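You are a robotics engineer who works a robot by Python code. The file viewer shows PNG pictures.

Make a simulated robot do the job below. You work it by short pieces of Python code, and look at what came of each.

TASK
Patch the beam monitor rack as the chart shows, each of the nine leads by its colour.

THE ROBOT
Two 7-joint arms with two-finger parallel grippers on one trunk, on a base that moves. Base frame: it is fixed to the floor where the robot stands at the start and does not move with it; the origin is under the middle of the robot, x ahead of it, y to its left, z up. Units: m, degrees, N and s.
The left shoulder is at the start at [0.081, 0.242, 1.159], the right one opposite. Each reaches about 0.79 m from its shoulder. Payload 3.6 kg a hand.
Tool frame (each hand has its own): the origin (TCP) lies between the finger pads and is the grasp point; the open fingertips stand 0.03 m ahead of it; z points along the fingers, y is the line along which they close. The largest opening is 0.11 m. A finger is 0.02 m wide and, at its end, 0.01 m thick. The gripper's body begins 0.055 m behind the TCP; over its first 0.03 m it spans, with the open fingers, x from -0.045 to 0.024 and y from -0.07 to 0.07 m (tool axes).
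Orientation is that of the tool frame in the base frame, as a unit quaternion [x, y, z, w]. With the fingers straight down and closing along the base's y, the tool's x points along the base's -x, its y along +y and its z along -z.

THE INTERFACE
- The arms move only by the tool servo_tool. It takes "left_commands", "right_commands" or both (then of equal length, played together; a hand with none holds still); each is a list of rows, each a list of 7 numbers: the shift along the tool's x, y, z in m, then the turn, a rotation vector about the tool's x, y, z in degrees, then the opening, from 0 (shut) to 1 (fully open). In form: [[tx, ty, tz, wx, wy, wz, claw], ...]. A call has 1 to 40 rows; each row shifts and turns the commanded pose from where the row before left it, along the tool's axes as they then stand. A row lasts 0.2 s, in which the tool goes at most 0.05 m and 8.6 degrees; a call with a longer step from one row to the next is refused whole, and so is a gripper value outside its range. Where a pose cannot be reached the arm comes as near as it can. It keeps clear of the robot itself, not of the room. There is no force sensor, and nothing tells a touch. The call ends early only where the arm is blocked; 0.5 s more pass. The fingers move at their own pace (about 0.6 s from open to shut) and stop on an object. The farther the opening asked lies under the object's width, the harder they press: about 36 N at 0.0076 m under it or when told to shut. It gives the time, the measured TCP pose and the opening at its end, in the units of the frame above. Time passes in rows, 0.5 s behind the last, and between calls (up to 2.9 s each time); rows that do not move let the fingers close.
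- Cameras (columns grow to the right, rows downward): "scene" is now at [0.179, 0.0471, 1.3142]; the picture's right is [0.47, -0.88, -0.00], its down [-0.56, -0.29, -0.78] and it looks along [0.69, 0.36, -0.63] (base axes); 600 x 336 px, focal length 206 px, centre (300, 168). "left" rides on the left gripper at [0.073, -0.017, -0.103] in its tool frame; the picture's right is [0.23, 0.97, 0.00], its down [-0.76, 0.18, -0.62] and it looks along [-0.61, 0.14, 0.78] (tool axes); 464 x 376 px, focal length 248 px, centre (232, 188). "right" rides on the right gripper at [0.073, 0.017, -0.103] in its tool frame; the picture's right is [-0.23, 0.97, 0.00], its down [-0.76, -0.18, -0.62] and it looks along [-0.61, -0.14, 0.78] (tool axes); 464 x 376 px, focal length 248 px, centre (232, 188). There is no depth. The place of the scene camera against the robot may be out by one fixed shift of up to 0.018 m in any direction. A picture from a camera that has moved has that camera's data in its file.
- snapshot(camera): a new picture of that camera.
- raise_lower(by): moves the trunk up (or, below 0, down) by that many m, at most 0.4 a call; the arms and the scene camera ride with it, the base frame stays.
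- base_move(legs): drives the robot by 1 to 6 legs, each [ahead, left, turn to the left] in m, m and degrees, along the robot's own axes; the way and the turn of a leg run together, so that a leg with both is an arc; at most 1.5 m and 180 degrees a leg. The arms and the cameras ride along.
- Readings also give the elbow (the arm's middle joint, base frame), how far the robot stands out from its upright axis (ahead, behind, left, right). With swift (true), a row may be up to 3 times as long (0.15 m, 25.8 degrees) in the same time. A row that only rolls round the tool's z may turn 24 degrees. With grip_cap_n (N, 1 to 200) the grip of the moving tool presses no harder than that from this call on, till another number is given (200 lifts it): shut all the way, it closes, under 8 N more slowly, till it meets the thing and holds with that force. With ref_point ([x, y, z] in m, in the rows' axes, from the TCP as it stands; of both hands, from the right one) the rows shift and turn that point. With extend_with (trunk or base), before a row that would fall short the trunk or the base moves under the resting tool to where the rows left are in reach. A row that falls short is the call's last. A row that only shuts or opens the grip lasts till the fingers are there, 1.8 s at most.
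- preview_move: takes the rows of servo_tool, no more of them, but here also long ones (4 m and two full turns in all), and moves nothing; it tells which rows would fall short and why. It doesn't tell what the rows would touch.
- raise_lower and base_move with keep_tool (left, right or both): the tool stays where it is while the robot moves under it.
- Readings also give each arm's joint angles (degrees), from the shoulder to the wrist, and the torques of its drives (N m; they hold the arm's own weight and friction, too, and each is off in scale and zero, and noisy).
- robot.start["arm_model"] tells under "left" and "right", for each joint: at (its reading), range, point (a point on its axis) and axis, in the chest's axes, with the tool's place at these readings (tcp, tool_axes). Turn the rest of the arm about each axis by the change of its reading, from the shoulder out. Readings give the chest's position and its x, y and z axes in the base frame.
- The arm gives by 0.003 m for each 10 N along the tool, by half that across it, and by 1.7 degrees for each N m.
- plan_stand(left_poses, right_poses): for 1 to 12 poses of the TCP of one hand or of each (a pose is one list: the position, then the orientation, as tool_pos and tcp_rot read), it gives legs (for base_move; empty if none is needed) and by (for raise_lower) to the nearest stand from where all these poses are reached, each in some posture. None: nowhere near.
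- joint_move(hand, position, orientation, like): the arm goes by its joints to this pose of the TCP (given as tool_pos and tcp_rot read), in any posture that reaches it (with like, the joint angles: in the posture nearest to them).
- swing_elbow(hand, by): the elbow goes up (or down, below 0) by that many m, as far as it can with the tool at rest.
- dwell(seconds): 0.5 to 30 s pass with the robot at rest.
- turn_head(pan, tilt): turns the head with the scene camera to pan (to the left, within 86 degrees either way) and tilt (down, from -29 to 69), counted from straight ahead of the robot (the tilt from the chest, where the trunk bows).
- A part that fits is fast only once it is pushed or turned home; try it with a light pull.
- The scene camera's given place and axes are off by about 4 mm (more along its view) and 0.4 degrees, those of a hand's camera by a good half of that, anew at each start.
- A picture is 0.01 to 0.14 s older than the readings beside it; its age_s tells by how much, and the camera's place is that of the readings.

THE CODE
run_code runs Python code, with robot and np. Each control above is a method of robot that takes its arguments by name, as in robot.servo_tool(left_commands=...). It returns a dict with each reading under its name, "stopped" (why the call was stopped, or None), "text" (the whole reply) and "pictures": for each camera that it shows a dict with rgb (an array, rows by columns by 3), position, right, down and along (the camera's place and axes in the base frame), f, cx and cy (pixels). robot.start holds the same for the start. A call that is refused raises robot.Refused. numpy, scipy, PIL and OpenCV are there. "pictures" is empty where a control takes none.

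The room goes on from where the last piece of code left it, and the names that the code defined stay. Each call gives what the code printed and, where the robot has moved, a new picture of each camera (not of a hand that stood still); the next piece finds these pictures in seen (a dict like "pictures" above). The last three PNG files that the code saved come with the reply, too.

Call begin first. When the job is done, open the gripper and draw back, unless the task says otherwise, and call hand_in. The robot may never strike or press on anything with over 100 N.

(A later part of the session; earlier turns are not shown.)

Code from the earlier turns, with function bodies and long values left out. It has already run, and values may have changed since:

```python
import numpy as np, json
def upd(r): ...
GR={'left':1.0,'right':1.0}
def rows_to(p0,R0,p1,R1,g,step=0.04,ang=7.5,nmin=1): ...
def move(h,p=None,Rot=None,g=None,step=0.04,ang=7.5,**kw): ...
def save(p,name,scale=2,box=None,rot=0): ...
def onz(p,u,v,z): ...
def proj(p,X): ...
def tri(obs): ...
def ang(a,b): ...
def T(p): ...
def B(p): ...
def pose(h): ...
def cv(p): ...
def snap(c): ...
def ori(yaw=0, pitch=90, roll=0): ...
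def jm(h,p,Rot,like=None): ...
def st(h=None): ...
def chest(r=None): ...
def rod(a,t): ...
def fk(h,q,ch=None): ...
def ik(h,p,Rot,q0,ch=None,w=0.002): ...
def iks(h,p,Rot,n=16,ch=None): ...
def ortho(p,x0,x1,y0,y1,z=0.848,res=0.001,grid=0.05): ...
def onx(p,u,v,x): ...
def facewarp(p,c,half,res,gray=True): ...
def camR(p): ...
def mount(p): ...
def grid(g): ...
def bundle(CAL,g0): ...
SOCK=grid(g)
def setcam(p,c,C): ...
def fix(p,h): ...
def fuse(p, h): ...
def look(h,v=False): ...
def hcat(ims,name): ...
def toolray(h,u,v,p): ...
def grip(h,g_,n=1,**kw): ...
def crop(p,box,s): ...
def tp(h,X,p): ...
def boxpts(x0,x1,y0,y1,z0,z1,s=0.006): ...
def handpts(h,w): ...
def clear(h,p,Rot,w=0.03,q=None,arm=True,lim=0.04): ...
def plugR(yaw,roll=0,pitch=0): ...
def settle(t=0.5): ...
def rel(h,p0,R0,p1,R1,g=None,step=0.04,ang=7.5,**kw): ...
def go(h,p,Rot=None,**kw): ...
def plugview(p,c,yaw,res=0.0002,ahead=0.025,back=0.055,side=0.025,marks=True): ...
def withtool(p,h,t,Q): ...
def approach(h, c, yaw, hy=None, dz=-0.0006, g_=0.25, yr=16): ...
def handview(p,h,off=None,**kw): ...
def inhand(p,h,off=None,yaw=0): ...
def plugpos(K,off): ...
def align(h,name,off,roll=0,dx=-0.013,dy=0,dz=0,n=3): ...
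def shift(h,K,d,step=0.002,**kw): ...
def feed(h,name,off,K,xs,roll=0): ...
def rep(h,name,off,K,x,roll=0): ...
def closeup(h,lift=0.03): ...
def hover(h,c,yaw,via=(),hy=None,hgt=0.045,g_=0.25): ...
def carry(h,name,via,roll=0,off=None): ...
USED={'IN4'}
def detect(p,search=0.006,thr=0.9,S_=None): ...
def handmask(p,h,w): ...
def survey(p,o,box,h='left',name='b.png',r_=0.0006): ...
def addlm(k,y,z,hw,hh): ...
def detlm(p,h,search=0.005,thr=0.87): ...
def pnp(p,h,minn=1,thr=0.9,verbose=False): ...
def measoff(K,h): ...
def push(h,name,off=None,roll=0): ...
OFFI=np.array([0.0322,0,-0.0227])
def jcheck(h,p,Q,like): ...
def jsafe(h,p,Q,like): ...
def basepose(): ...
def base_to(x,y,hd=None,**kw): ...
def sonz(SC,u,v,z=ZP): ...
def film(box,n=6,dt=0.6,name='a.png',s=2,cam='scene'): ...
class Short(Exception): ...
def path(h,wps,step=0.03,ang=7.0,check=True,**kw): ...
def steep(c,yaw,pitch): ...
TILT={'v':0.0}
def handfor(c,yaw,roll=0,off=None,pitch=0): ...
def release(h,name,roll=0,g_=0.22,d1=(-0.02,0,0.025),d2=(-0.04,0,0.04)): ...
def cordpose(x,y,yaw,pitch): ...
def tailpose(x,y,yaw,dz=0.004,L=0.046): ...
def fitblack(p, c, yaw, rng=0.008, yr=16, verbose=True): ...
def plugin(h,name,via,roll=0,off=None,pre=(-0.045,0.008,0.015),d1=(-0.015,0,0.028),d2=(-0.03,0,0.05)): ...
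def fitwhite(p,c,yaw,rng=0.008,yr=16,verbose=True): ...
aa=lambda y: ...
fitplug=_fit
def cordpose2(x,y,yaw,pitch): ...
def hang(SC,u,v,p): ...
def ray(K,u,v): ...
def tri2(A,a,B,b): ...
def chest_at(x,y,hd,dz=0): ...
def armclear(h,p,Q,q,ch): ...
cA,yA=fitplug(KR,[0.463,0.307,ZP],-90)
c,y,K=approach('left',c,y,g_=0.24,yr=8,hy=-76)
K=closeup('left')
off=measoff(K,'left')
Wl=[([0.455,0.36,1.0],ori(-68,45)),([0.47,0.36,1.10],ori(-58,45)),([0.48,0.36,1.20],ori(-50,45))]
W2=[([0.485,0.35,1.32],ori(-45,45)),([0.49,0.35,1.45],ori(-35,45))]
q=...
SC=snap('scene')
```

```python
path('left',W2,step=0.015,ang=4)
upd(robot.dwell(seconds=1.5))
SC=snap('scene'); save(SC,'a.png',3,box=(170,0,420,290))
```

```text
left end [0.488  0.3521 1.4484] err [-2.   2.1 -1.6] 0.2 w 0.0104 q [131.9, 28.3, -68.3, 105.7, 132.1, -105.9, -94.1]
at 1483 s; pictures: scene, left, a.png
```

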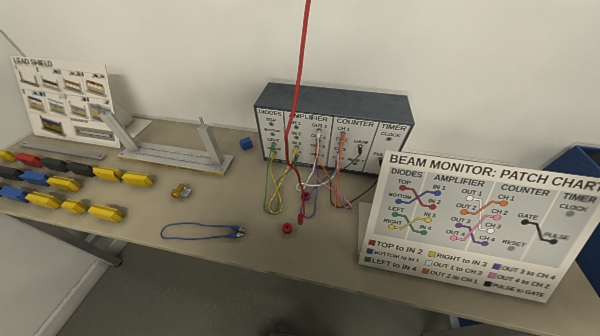

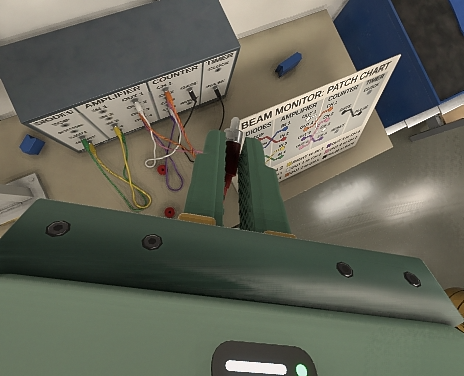

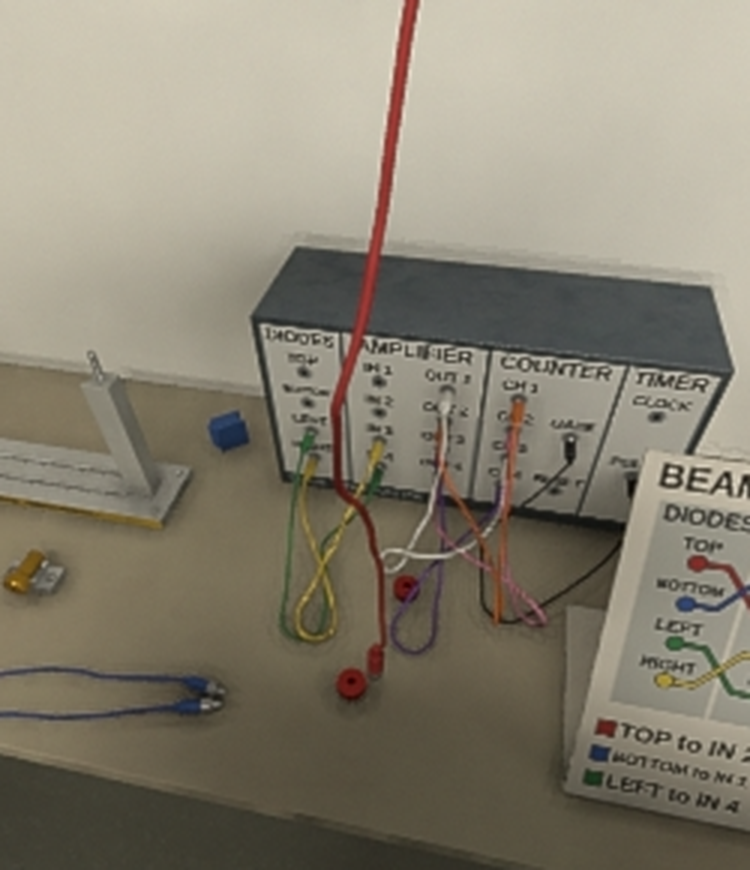

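```python
print(hang(SC,170+375/3,680/3,np.array([0.47,0.37,0])))
Wl=[([0.52,0.42,1.47],ori(-20,45)),([0.57,0.58,1.47],ori(0,45)),([0.625,0.655,1.43],ori(0,45))]
q=None
for pp,QQ in Wl: q=clear('left',pp,QQ,w=0.011,q=q)
path('left',Wl,step=0.012,ang=4)
upd(robot.dwell(seconds=2.5))
SC=snap('scene'); KR=snap('right'); save(SC,'a.png',4,box=(150,60,350,270))
```

```text
[0.4625 0.3985 0.9415]
clear {} (array([ 134.,   33.,  -70.,  102.,  135., -117.,  -86.]), np.float64(0.0))
clear {} (array([ 136.,   48.,  -77.,   98.,  132., -125.,  -87.]), np.float64(0.0))
clear {} (array([ 122.,   54.,  -70.,   92.,  120., -118., -104.]), np.float64(0.0))
left end [0.6246 0.6547 1.4297] err [-0.4 -0.3 -0.3] 0.3 w 0.0104 q [125.0, 54.9, -74.1, 92.9, 119.7, -115.7, -104.8]
at 1496 s; pictures: scene, left, a.png
```

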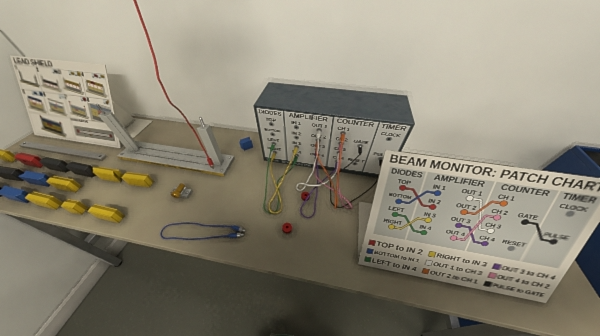

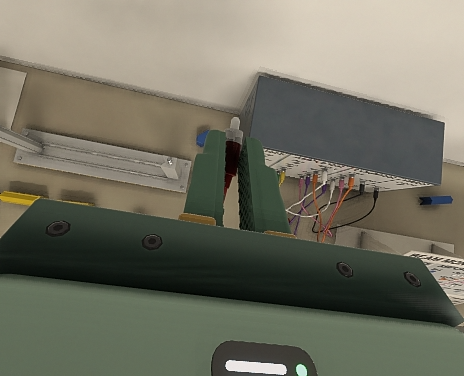

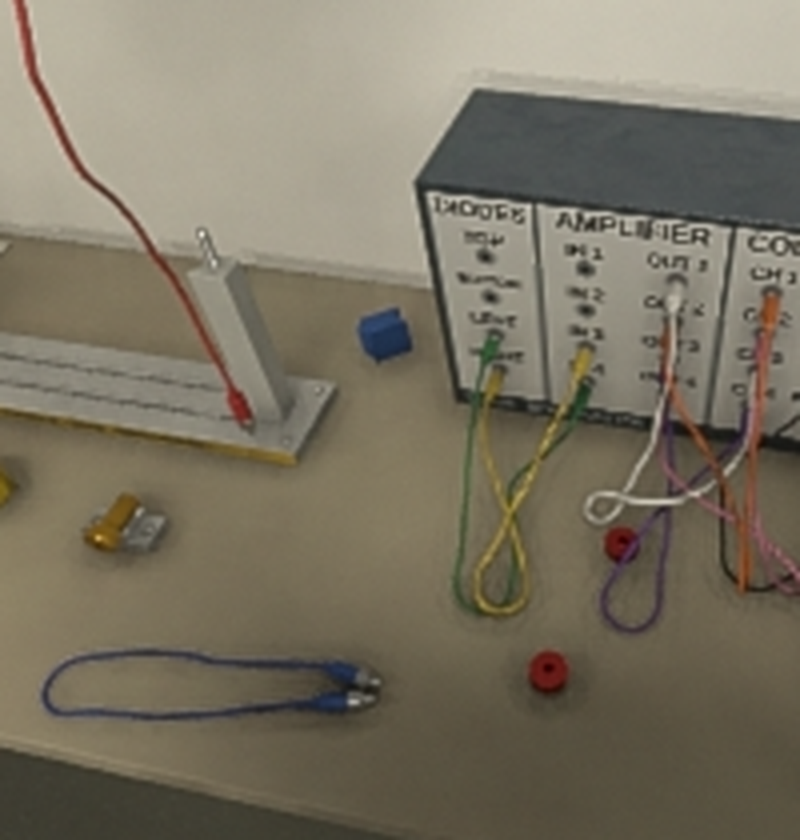

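```python
print(hang(SC,150+250/4,60+428/4,np.array([0.60,0.66,0])))
Wl=[([0.635,0.655,1.38],ori(0,45)),([0.635,0.655,1.335],ori(0,45)),([0.63,0.61,1.30],ori(0,45)),([0.625,0.55,1.22],ori(0,45))]
q=None
for pp,QQ in Wl: q=clear('left',pp,QQ,w=0.011,q=q)
path('left',Wl,step=0.009,ang=4)
SC=snap('scene'); save(SC,'a.png',4,box=(150,60,350,270))
```

```text
[0.5868 0.6737 0.9612]
clear {} (array([ 115.,   58.,  -69.,   99.,  113., -112., -105.]), np.float64(0.0))
clear {} (array([ 108.,   62.,  -68.,  105.,  108., -106., -105.]), np.float64(0.0))
clear {} (array([ 107.,   59.,  -72.,  112.,  103., -104.,  -96.]), np.float64(0.0))
clear {} (array([  99.,   54.,  -77.,  121.,   90., -101.,  -83.]), np.float64(0.0))
left end [0.6246 0.5473 1.2208] err [-0.4 -2.7  0.8] 0.4 w 0.0104 q [105.3, 54.7, -83.9, 120.7, 91.3, -97.7, -82.4]
at 1503 s; pictures: scene, left, a.png
```

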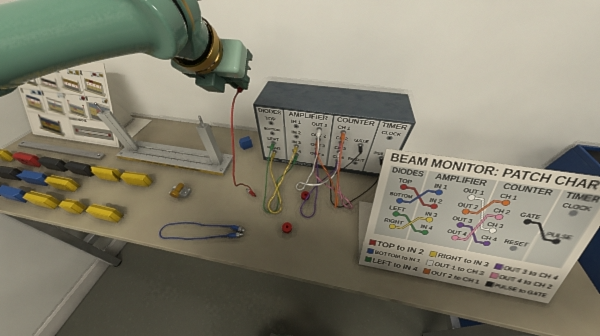

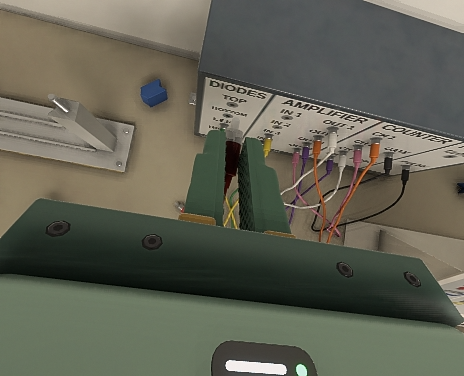

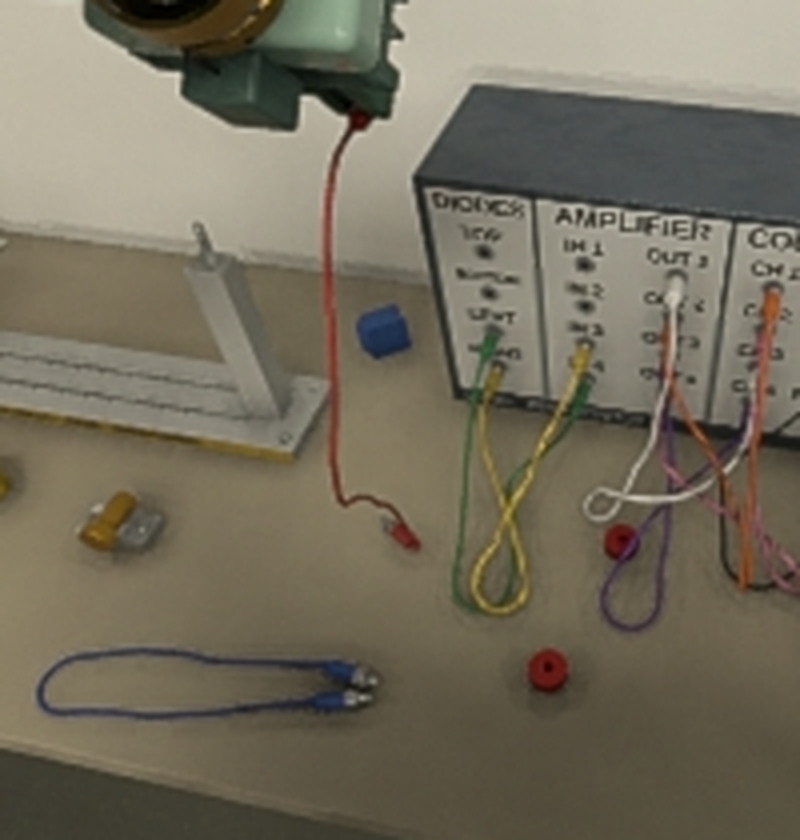

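```python
print(USED)
p,Q=handfor(SOCK['IN2'],0,0,off=off); clear('left',p,Q,w=0.011)
K,ok=plugin('left','IN2',[([0.625,0.50,1.13],ori(0,45)),([0.64,0.475,1.06],ori(0,45))],roll=0,off=off+[0,0,-0.0003])
SC=snap('scene'); save(SC,'c.png',4,box=(150,60,350,270))
```

```text
{'RIGHT', 'OUT4', 'CH4', 'CH2', 'CH1', 'LEFT', 'IN4', 'CH3', 'IN3', 'OUT3', 'OUT1', 'PULSE', 'OUT2', 'GATE'}
clear {'fing-rack': 5} (array([ 72.,  30., -79.,  91.,  52., -81., -89.]), np.float64(0.0))
in-hand shift mm 0.7 edge 0.169
left end [0.7007 0.4575 1.0083] err [ 0.2 -0.5 -0. ] 0.4 w 0.0104 q [81.5, 32.6, -93.7, 97.3, 54.6, -79.0, -77.5]
aligned [-13.69   0.56   0.05] n 15 ang 0.41
in-hand shift mm 0.7 edge 0.165
seat -0.72 pull moved 0.18
-10.0>(-9.7 -0.3 -0.1)n13 -8.0>(-8.9 -0.4 0.4)n13 -6.0>(-8.6 -0.1 0.2)n12 -4.0>(-6.2 -0.2 0.1)n11 -2.0>(-5.8 -0.1 0.0)n12 0.0>(-5.1 -0.1 0.1)n11 2.0>(-2.8 -0.2 0.3)n12 4.0>(-1.7 -0.2 0.4)n12 6.0>(-0.8 -0.2 0.5)n12 8.0>(-0.7 -0.2 0.5)n12 -0.7>(-0.8 -0.1 0.6)n12 -2.5>(-0.9 -0.1 0.7)n12 1.9>(-0.9 -0.1 0.7)n12 -0.4>(-0.9 -0.1 0.7)n12
IN2 OK
at 1534 s; pictures: scene, left, a.png, b.png, c.png
```

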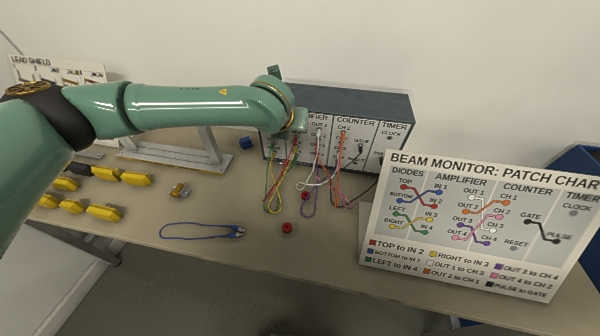

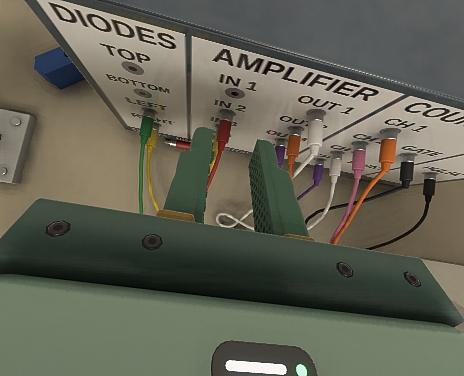

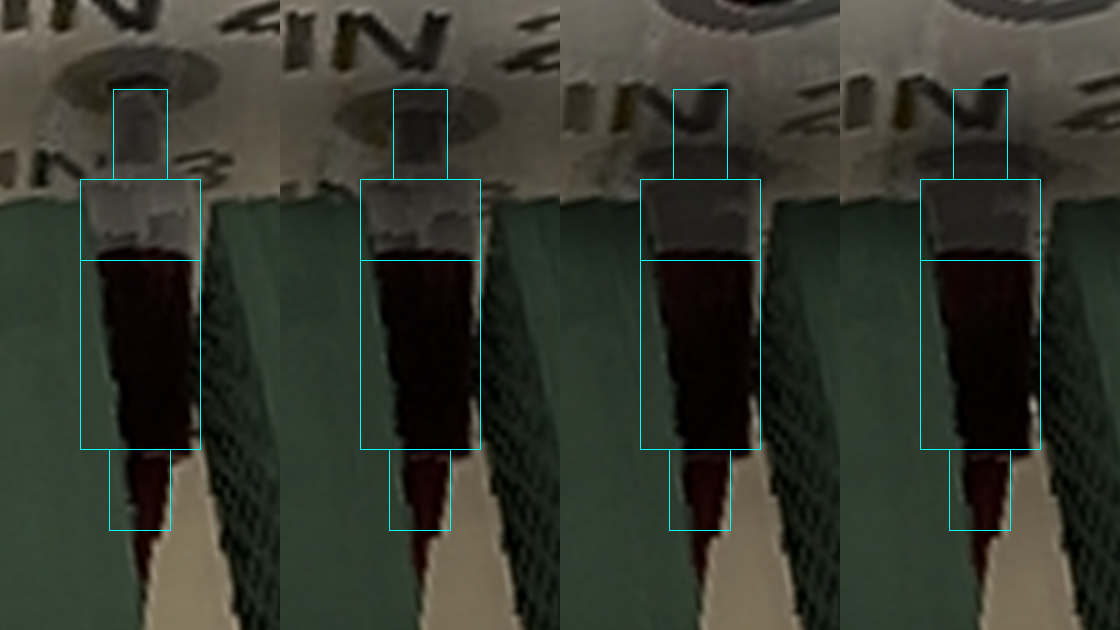

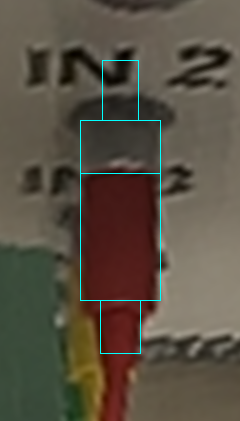

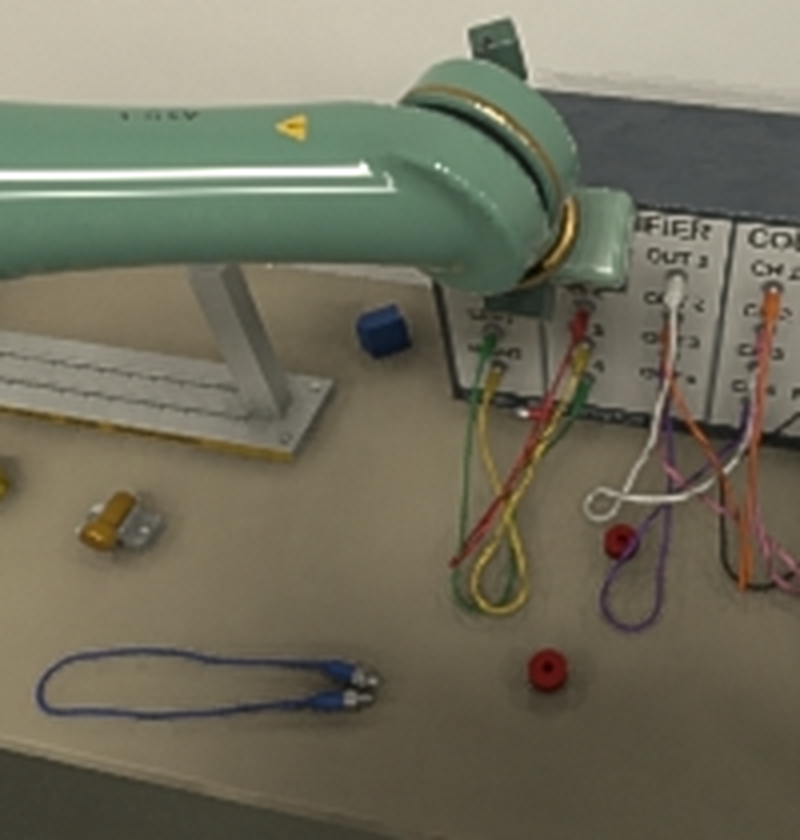

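```python
path('left',[([0.60,0.50,1.10],ori(0,45)),([0.57,0.60,1.02],ori(-30,50))],step=0.025)
settle(); K1=look('left'); save(K1,'a.png',2)
path('left',[([0.53,0.50,1.02],ori(0,45))],step=0.025)
settle(); K2=look('left'); save(K2,'b.png',2)
```

```text
left end [0.5685 0.5992 1.0183] err [-1.5 -0.8 -1.7] 0.2 w 0.0246 q [82.6, 75.1, -96.2, 123.4, 69.1, -46.9, -136.1]
left end [0.53   0.5038 1.0187] err [-0.   3.8 -1.3] 0.3 w 0.0246 q [74.0, 51.6, -94.1, 137.6, 53.1, -103.1, -56.6]
at 1538 s; pictures: scene, left, a.png, b.png
```

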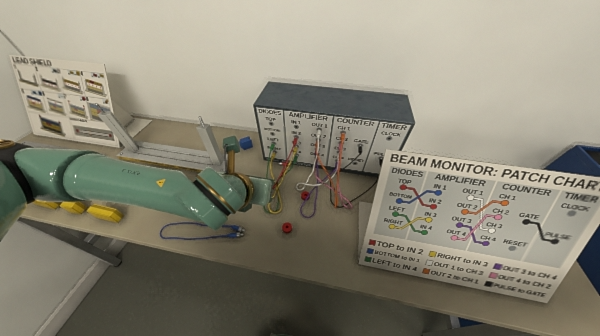

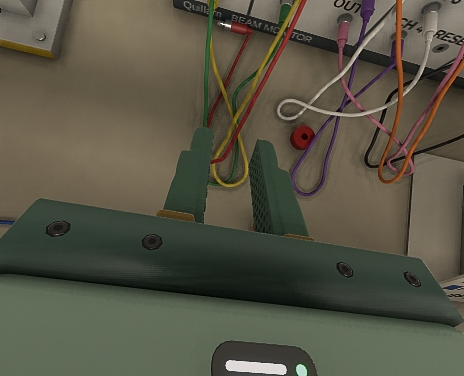

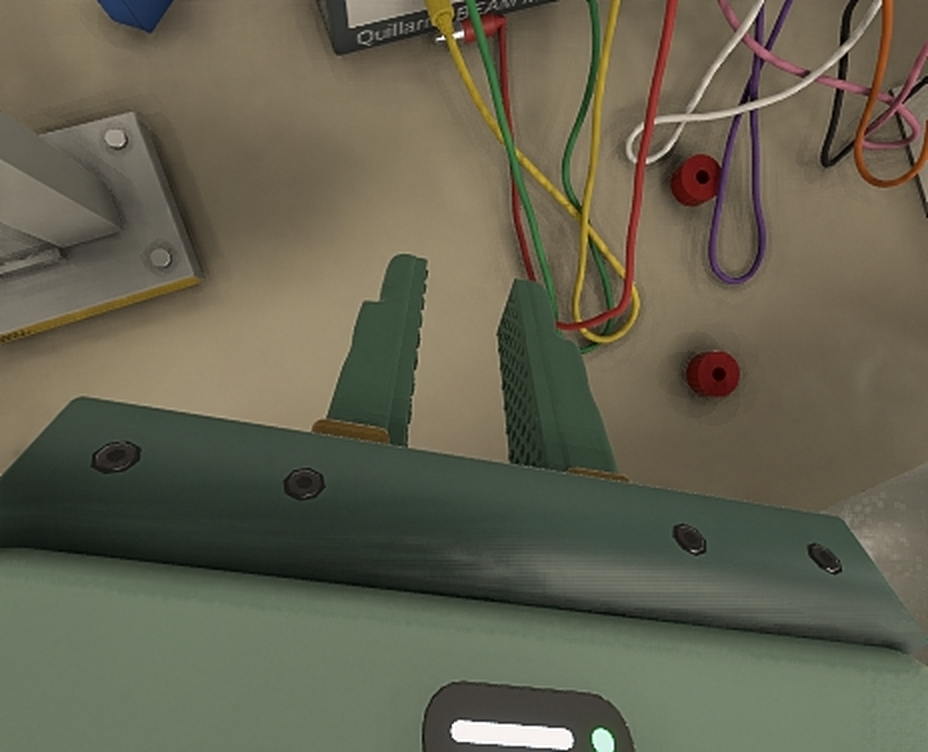

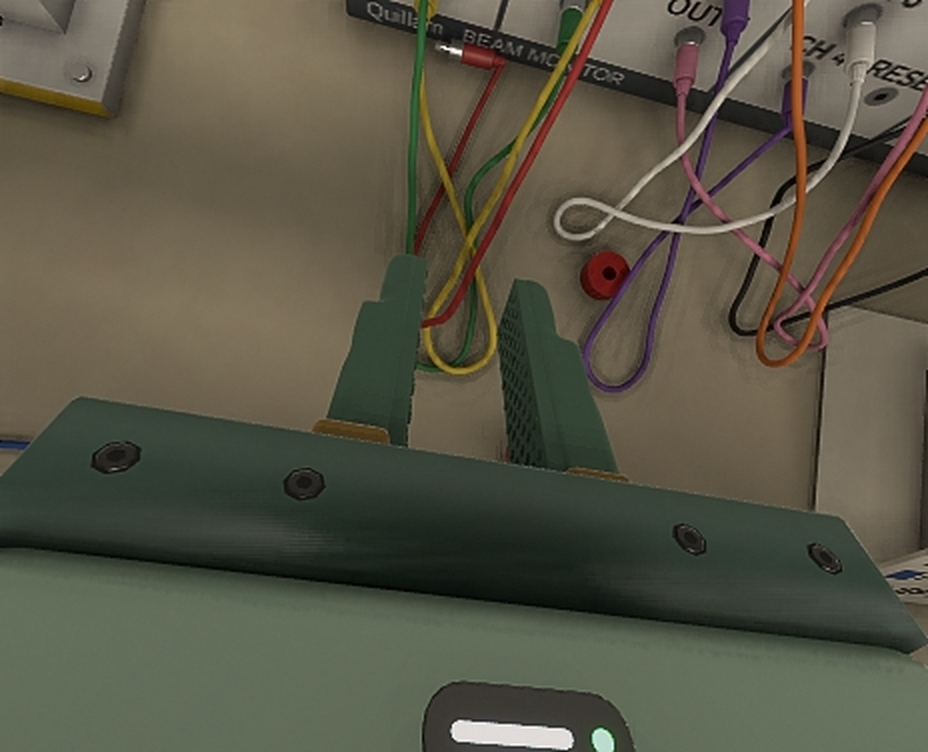

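```python
path('left',[([0.515,0.56,1.0],ori(-10,50))],step=0.025)
settle(); K3=look('left'); save(K3,'a.png',2)
path('left',[([0.55,0.645,0.96],ori(-45,45))],step=0.025)
settle(); K4=look('left'); save(K4,'b.png',2)
SC=snap('scene'); print(K1['n'],K2['n'],K3['n'],K4['n'])
```

```text
left end [0.5147 0.5588 1.002 ] err [-0.3 -1.2  2. ] 0.2 w 0.0246 q [74.3, 68.3, -96.3, 139.0, 47.6, -77.1, -81.9]
Traceback (most recent call last):
  File "code159", line 3, in <module>
    path('left',[([0.55,0.645,0.96],ori(-45,45))],step=0.025)
    ~~~~^^^^^^^^^^^^^^^^^^^^^^^^^^^^^^^^^^^^^^^^^^^^^^^^^^^^^
  File "code53", line 9, in path
    if 'would fall short' in t and 'no row' not in t: raise Short(t[:500])
                                                      ^^^^^^^^^^^^^^^^^^^^
Short: left hand would fall short: row 5 (row 5: joint 7 at its end (1 is at the shoulder); short by 0.012 m and 4.0 degrees; another posture of the arm reaches the last pose; with extend_with the robot looks for a place from which the rows are in reach)
at 1540 s; pictures: scene, left, a.png
```

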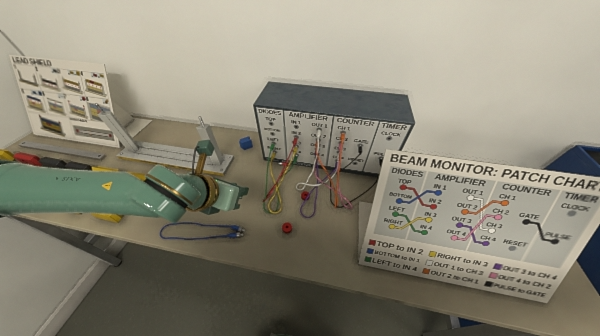

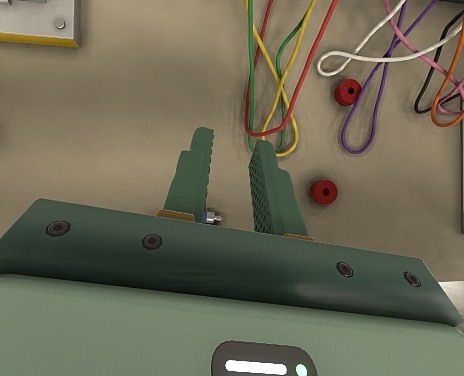

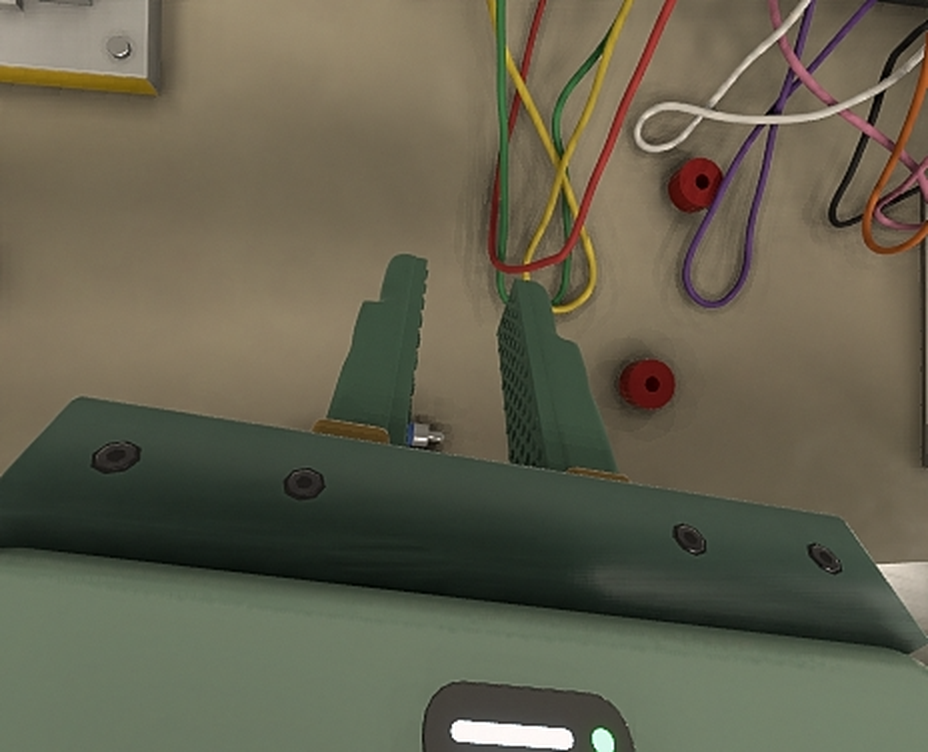

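```python
SC=snap('scene')
from scipy import ndimage as ndi
def redd(K):
    im=np.asarray(K['rgb']).astype(float); m=(im[...,0]>1.9*im[...,1])&(im[...,0]>1.9*im[...,2])&(im[...,0]>60)&(im[...,1]<1.35*im[...,2]+6)
    return ndi.distance_transform_edt(~m)
def carve(Ks,box,res=0.002,fn=redd,tol=1.2):
    X=np.stack(np.meshgrid(*[np.arange(a,b,res) for a,b in box],indexing='ij'),-1).reshape(-1,3); cnt=np.zeros(len(X))
    for K_ in Ks:
        D=fn(K_); uv=proj(K_,X); u=np.round(uv[:,0]-0.5).astype(int); v=np.round(uv[:,1]-0.5).astype(int)
        ins=(u>=0)&(u<D.shape[1])&(v>=0)&(v<D.shape[0]); d=np.full(len(X),99.); d[ins]=D[v[ins],u[ins]]; cnt+=d<=tol
    return X,cnt
X,cnt=carve([K1,K2,K3],[(0.52,0.75),(0.44,0.58),(0.85,1.0)])
P=X[cnt>=3]; P2=X[cnt>=2]
import matplotlib; matplotlib.use('Agg'); import matplotlib.pyplot as plt
fig,ax=plt.subplots(1,3,figsize=(15,5))
for a,(i,j) in zip(ax,[(0,1),(0,2),(1,2)]):
    a.plot(P2[:,i],P2[:,j],'.',ms=1,color='0.8'); a.plot(P[:,i],P[:,j],'r.',ms=3); a.set_aspect('equal'); a.grid()
fig.savefig('a.png',dpi=80)
```

```text
Traceback (most recent call last):
  File "code160", line 14, in <module>
    import matplotlib; matplotlib.use('Agg'); import matplotlib.pyplot as plt
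    ^^^^^^^^^^^^^^^^^
ModuleNotFoundError: No module named 'matplotlib'
at 1540 s; pictures: none, as the robot has not moved
```

```python
for x in np.arange(0.52,0.75,0.01):
    s=P[(P[:,0]>=x-1e-6)&(P[:,0]<x+0.0099)]
    if len(s):
        from scipy.cluster.hierarchy import fclusterdata
        lab=fclusterdata(s,0.004,criterion='distance') if len(s)>1 else np.array([1])
        print(round(x,3),[ (np.round(s[lab==l].mean(0),3).tolist(),np.round(np.ptp(s[lab==l],axis=0),3).tolist(),int((lab==l).sum())) for l in np.unique(lab)])
print(tri2(K1,(312,155),K3,(284,126)), tri2(K2,(226,155),K3,(284,126)))
save(SC,'a.png',8,box=(240,130,340,230))
```

```text
0.56 [([0.565, 0.504, 0.903], [0.006, 0.012, 0.04], 144), ([0.566, 0.502, 0.924], [0.0, 0.0, 0.0], 1)]
0.57 [([0.574, 0.497, 0.917], [0.008, 0.006, 0.022], 77)]
0.58 [([0.584, 0.494, 0.922], [0.008, 0.004, 0.018], 68)]
0.59 [([0.595, 0.491, 0.923], [0.008, 0.006, 0.024], 71), ([0.594, 0.512, 1.0], [0.0, 0.0, 0.0], 1)]
0.6 [([0.604, 0.488, 0.927], [0.008, 0.008, 0.022], 82)]
0.61 [([0.614, 0.485, 0.932], [0.008, 0.006, 0.02], 84), ([0.615, 0.519, 0.858], [0.008, 0.004, 0.016], 40), ([0.616, 0.522, 0.87], [0.0, 0.0, 0.0], 1)]
0.62 [([0.623, 0.519, 0.856], [0.008, 0.002, 0.016], 30), ([0.624, 0.482, 0.936], [0.008, 0.008, 0.024], 82)]
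0.63 [([0.634, 0.479, 0.942], [0.008, 0.006, 0.024], 87), ([0.638, 0.474, 0.93], [0.0, 0.0, 0.0], 1)]
0.64 [([0.647, 0.513, 0.861], [0.004, 0.002, 0.008], 8), ([0.644, 0.476, 0.947], [0.008, 0.006, 0.02], 80), ([0.64, 0.474, 0.934], [0.0, 0.0, 0.0], 1)]
0.65 [([0.652, 0.473, 0.95], [0.008, 0.006, 0.016], 48), ([0.651, 0.511, 0.855], [0.004, 0.002, 0.01], 13)]
0.68 [([0.686, 0.504, 0.863], [0.006, 0.004, 0.014], 13)]
0.69 [([0.694, 0.502, 0.86], [0.008, 0.004, 0.02], 57)]
0.7 [([0.704, 0.499, 0.858], [0.008, 0.006, 0.02], 80)]
0.71 [([0.714, 0.497, 0.857], [0.008, 0.006, 0.018], 87)]
0.72 [([0.723, 0.494, 0.855], [0.008, 0.006, 0.014], 60)]
0.73 [([0.731, 0.491, 0.851], [0.002, 0.004, 0.002], 7)]
(array([0.565 , 0.5022, 0.9198]), np.float64(0.002222568995007906)) (array([0.5686, 0.498 , 0.9113]), np.float64(0.0012574659830545637))
at 1540 s; pictures: a.png
```

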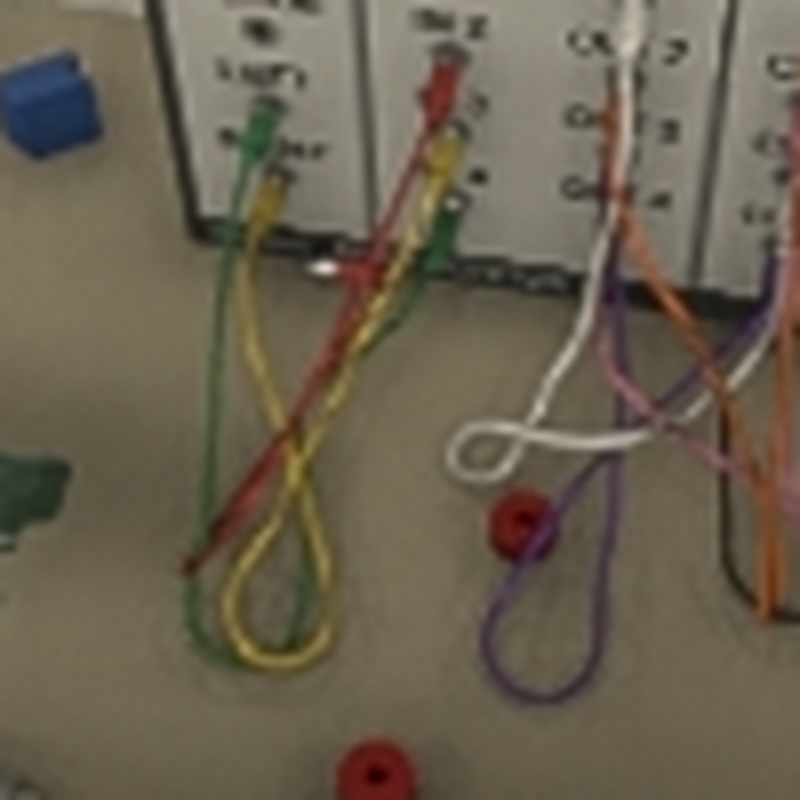

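```python
C=np.array([0.578,0.496,0.917]); Q=ori(-15,52); zt=Q.apply([0,0,1.]); p=C-zt*0.022
clear('left',p,Q,w=0.02)
GR['left']=0.18
path('left',[(p-zt*0.035+[0,0,0.035],Q),(p-zt*0.025,Q)],step=0.02)
settle(); K4=look('left'); save(K4,'a.png',2)
X,cnt=carve([K1,K3,K4],[(0.55,0.62),(0.47,0.54),(0.85,0.96)],res=0.001)
P=X[cnt>=3]
for x in np.arange(0.555,0.62,0.005):
    s=P[(P[:,0]>=x-1e-6)&(P[:,0]<x+0.0049)&(P[:,2]>0.88)]
    if len(s): print(np.round(s.mean(0),4),np.round(np.ptp(s,axis=0),3),len(s))
print(proj(K4,np.array([C]))*2,K4['n'])
```

```text
clear {} (array([ 54.,  51., -78., 120.,  45., -76., -96.]), np.float64(0.0))
left end [0.5503 0.5026 0.9525] err [ 0.3 -0.9 -1.5] 0.2 w 0.0195 q [73.1, 54.0, -98.7, 126.1, 46.1, -73.2, -84.4]
[0.5637 0.5037 0.9093] [0.001 0.008 0.034] 187
[0.5658 0.5019 0.9038] [0.002 0.009 0.042] 469
[0.5729 0.4954 0.9133] [0.003 0.007 0.024] 175
[0.5765 0.4948 0.9149] [0.004 0.007 0.025] 206
[0.5822 0.4934 0.9194] [0.004 0.008 0.023] 230
[0.5869 0.4919 0.9189] [0.004 0.009 0.025] 310
[0.5921 0.4906 0.9207] [0.004 0.007 0.024] 269
[0.597  0.489  0.9219] [0.004 0.008 0.029] 345
[0.602  0.4874 0.9243] [0.004 0.008 0.027] 340
[0.607  0.4857 0.9259] [0.004 0.008 0.026] 363
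[0.612  0.4843 0.9283] [0.004 0.008 0.026] 338
[0.617  0.4829 0.9303] [0.004 0.009 0.027] 351
[[460.3705 273.2233]] 0
at 1542 s; pictures: scene, left, a.png
```

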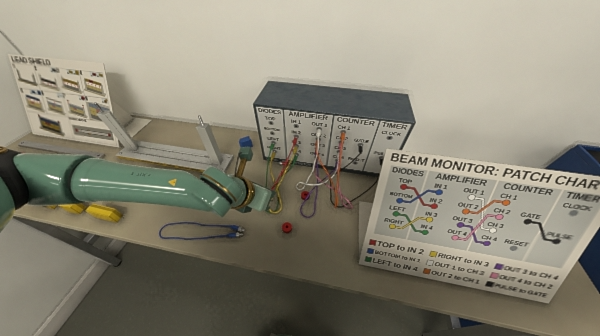

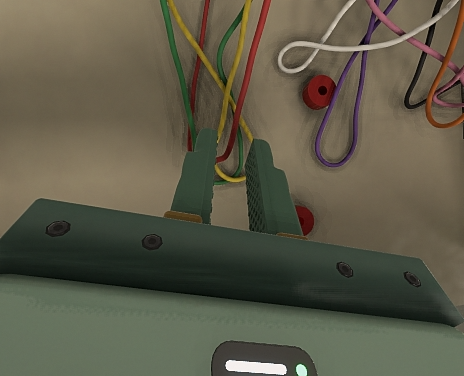

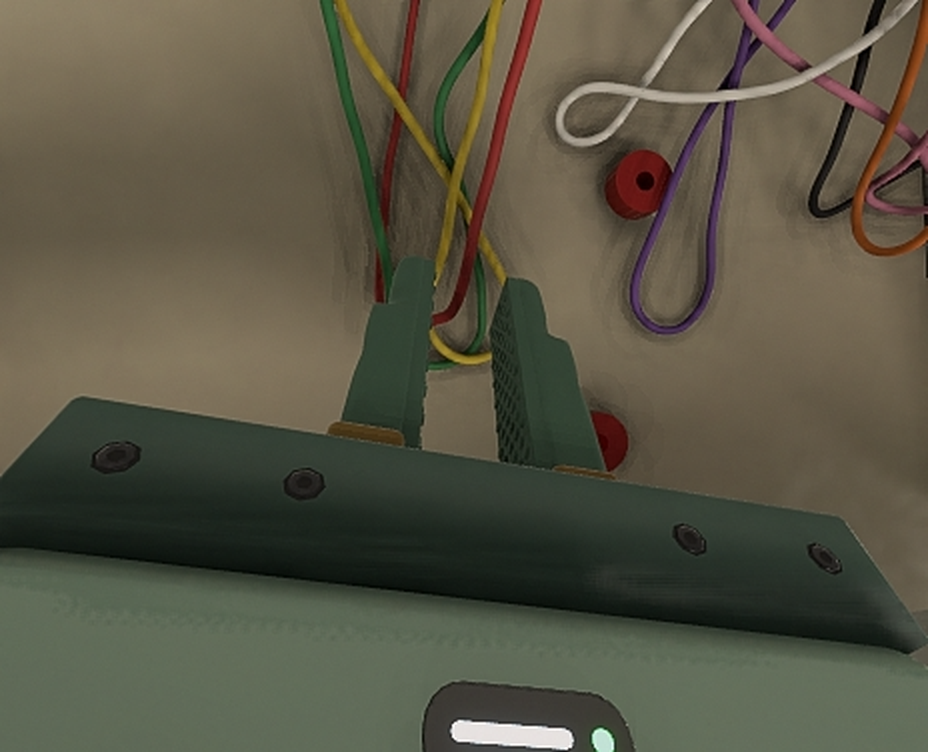

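```python
C=np.array([0.578,0.4948,0.9155]); p=C-zt*0.021
path('left',[(p,Q)],step=0.008)
settle(); K5=look('left')
print(grip('left',0.01,3)); settle()
path('left',[(p+[0.004,0.004,0.02],Q)],step=0.008)
K6=look('left')
save(K5,'a.png',3,box=(130,30,330,230)); save(K6,'b.png',3,box=(130,30,330,230))
```

```text
left end [0.5669 0.4962 0.9345] err [ 1.4 -1.9  2.5] 0.2 w 0.0195 q [71.7, 51.0, -98.9, 120.7, 44.1, -70.2, -85.6]
0.0027
left end [0.5692 0.5033 0.9519] err [-0.3  1.1 -0.1] 0.4 w 0.0027 q [74.2, 52.5, -98.4, 122.4, 47.9, -71.5, -87.1]
at 1547 s; pictures: scene, left, a.png, b.png
```

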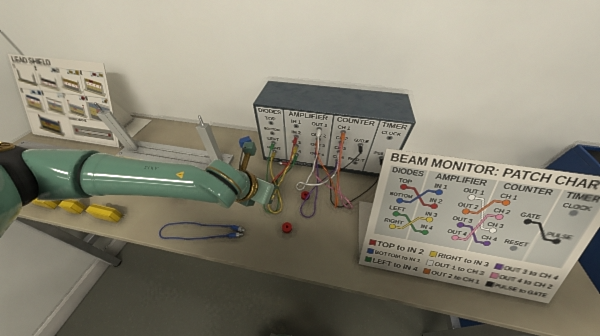

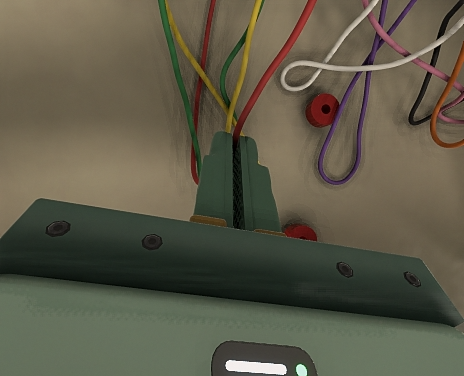

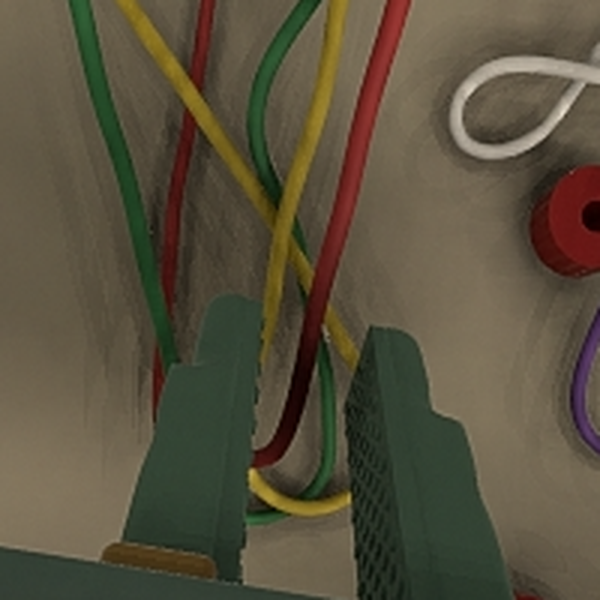

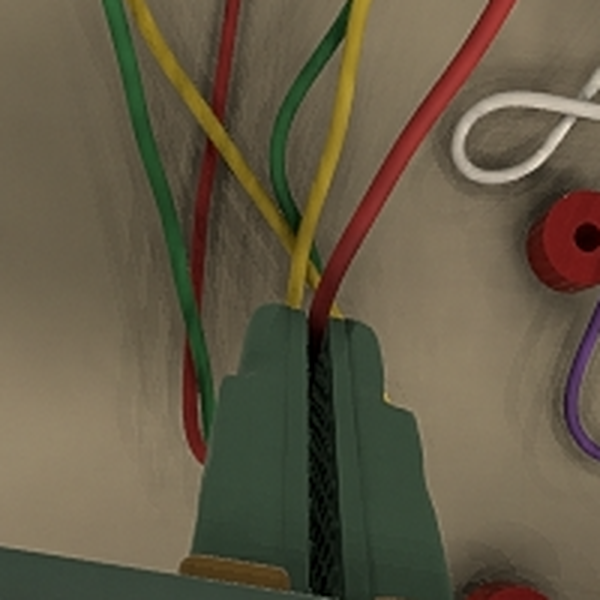

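```python
TT=SOCK['IN2']-[0.035,0,0]
def cw(Cp,yaw,pitch=52,roll=0):
    Q=ori(yaw,pitch,roll); Cp=np.array(Cp,float); print('dist',round(np.linalg.norm(Cp-TT),3),end=' '); return Cp-Q.apply([0,0,0.021]),Q
Wl=[cw([0.592,0.525,0.96],-10),cw([0.60,0.543,0.995],0),cw([0.62,0.545,1.05],10)]
q=None
for pp,QQ in Wl: q=clear('left',pp,QQ,w=0.003,q=q)
path('left',Wl,step=0.008,ang=3)
settle(); K6=look('left'); SC=snap('scene'); save(K6,'a.png',2); save(SC,'b.png',6,box=(200,100,340,240))
```

```text
dist 0.147 dist 0.148 dist 0.148 clear {} (array([ 61.,  55., -79., 123.,  54., -80., -92.]), np.float64(0.0))
clear {} (array([ 62.,  54., -72., 125.,  62., -94., -82.]), np.float64(0.0))
clear {} (array([  76.,   50.,  -77.,  122.,   75., -107.,  -67.]), np.float64(0.0))
left end [0.6063 0.5427 1.0649] err [-0.9 -0.1 -1.6] 0.3 w 0.0027 q [88.3, 51.2, -91.2, 122.3, 75.6, -99.0, -64.0]
at 1551 s; pictures: scene, left, a.png, b.png
```

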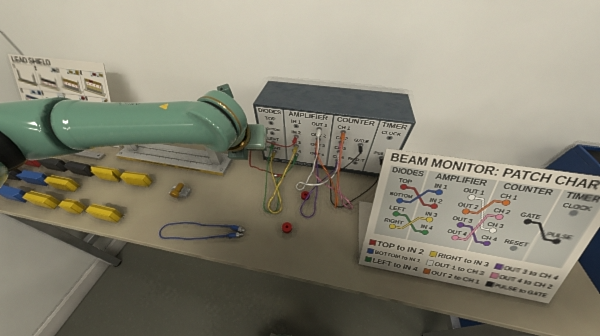

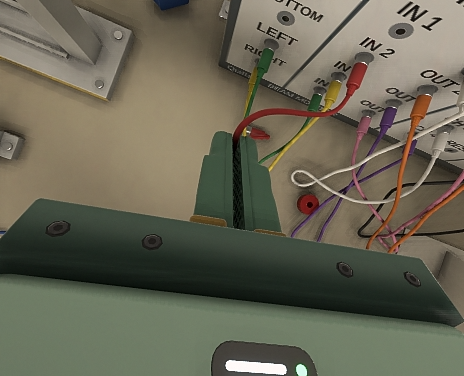

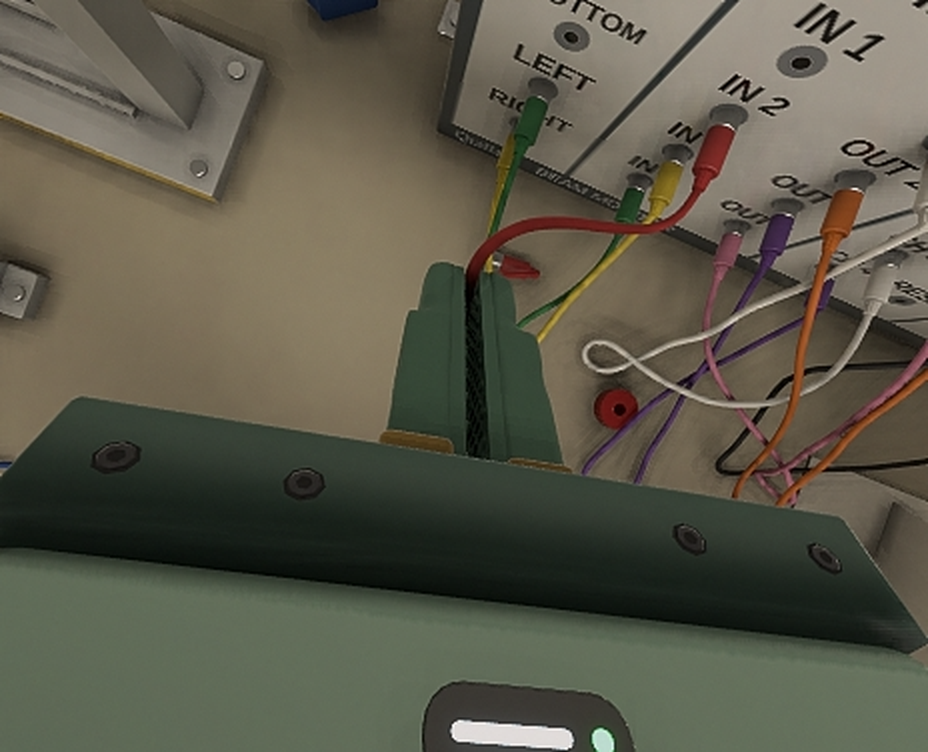

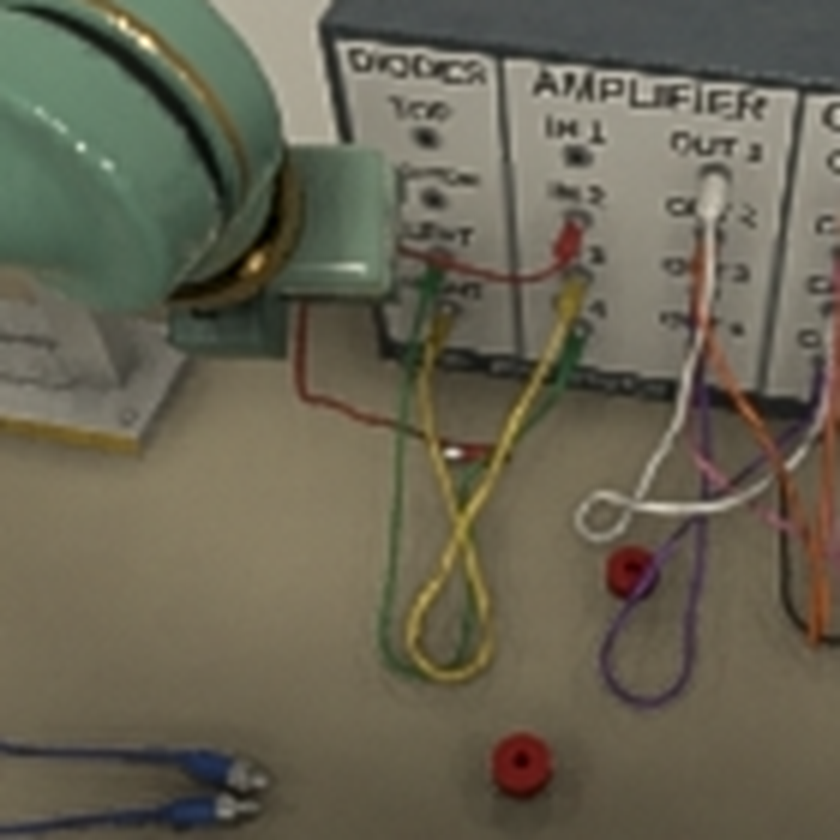

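```python
Wl=[cw([0.635,0.545,1.07],30,55),cw([0.645,0.54,1.08],50,58)]
q=None
for pp,QQ in Wl: q=clear('left',pp,QQ,w=0.003,q=q)
path('left',Wl,step=0.008,ang=3)
settle(); K6=look('left'); SC=snap('scene'); save(K6,'a.png',2); save(SC,'b.png',6,box=(200,100,340,240))
```

```text
dist 0.149 dist 0.146 clear {} (array([  95.,   42.,  -94.,  112.,   92., -114.,  -41.]), np.float64(0.0))
clear {} (array([ 103.,   32., -102.,  100.,  108., -119.,  -23.]), np.float64(0.0))
left end [0.6392 0.531  1.0986] err [ 1.3 -0.5  0.8] 0.2 w 0.0027 q [100.9, 32.8, -98.1, 100.1, 107.8, -122.8, -21.3]
at 1555 s; pictures: scene, left, a.png, b.png
```

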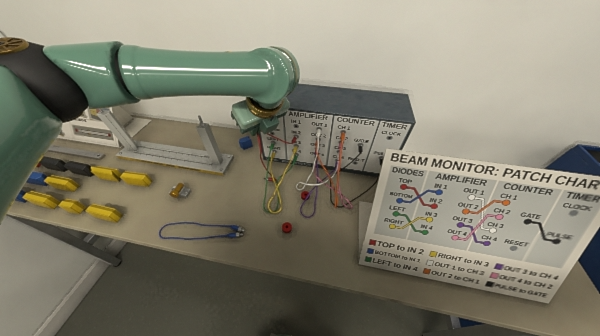

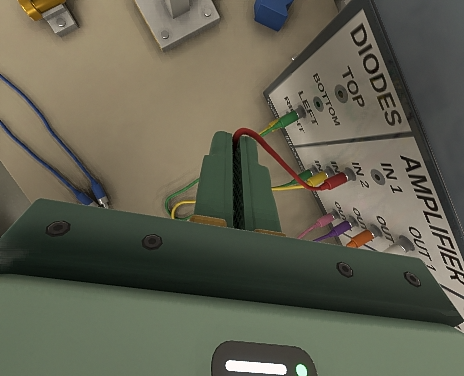

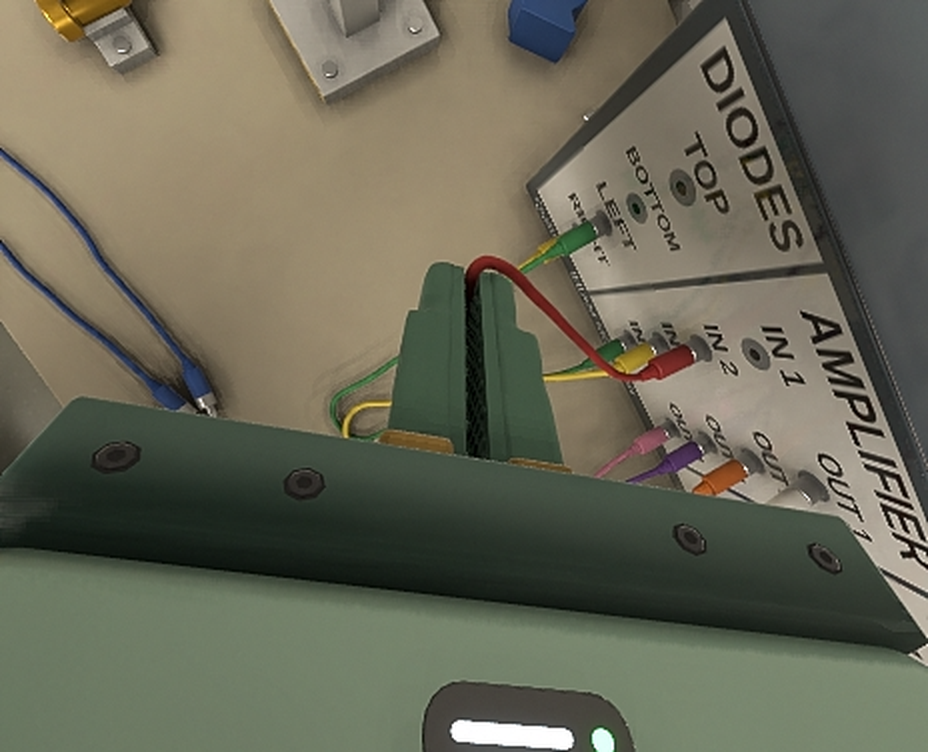

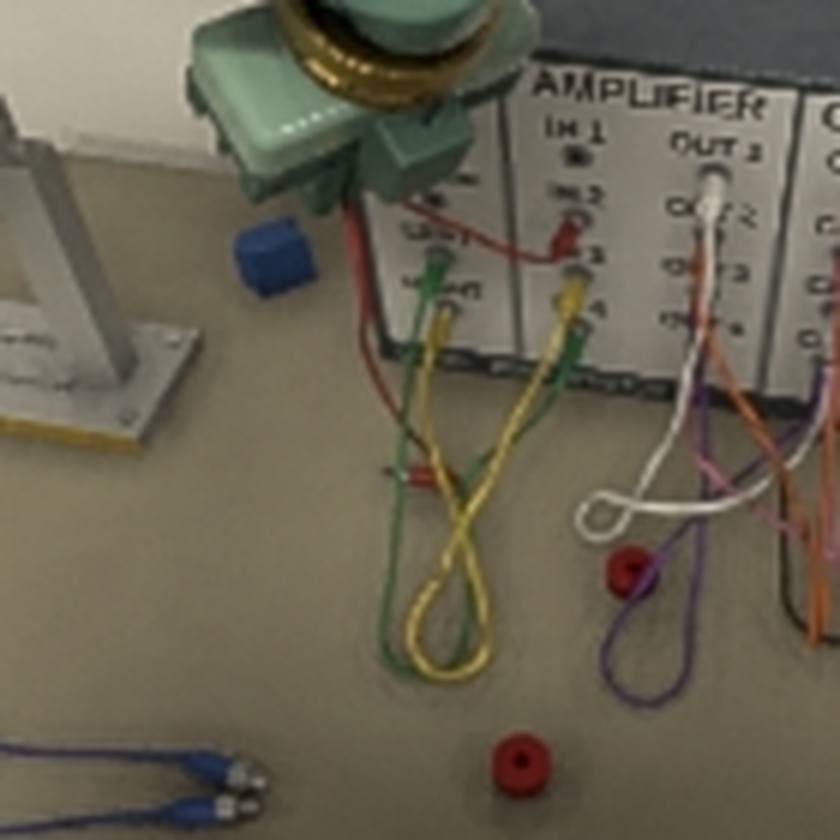

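```python
Wl=[cw([0.635,0.56,1.04],50,58),cw([0.63,0.565,0.99],50,58)]
q=None
for pp,QQ in Wl: q=clear('left',pp,QQ,w=0.003,q=q)
path('left',Wl,step=0.008,ang=3)
settle(); K6=look('left'); SC=snap('scene'); save(K6,'a.png',2); save(SC,'b.png',6,box=(200,100,340,240))
```

```text
dist 0.144 dist 0.14 clear {} (array([  96.,   37., -100.,  103.,  101., -118.,  -22.]), np.float64(0.0))
clear {} (array([  87.,   37.,  -97.,  103.,   92., -117.,  -23.]), np.float64(0.0))
left end [0.6216 0.5554 1.0089] err [-1.3 -1.1  1.1] 0.4 w 0.0027 q [90.0, 36.8, -100.3, 102.6, 93.3, -114.8, -22.3]
at 1558 s; pictures: scene, left, a.png, b.png
```

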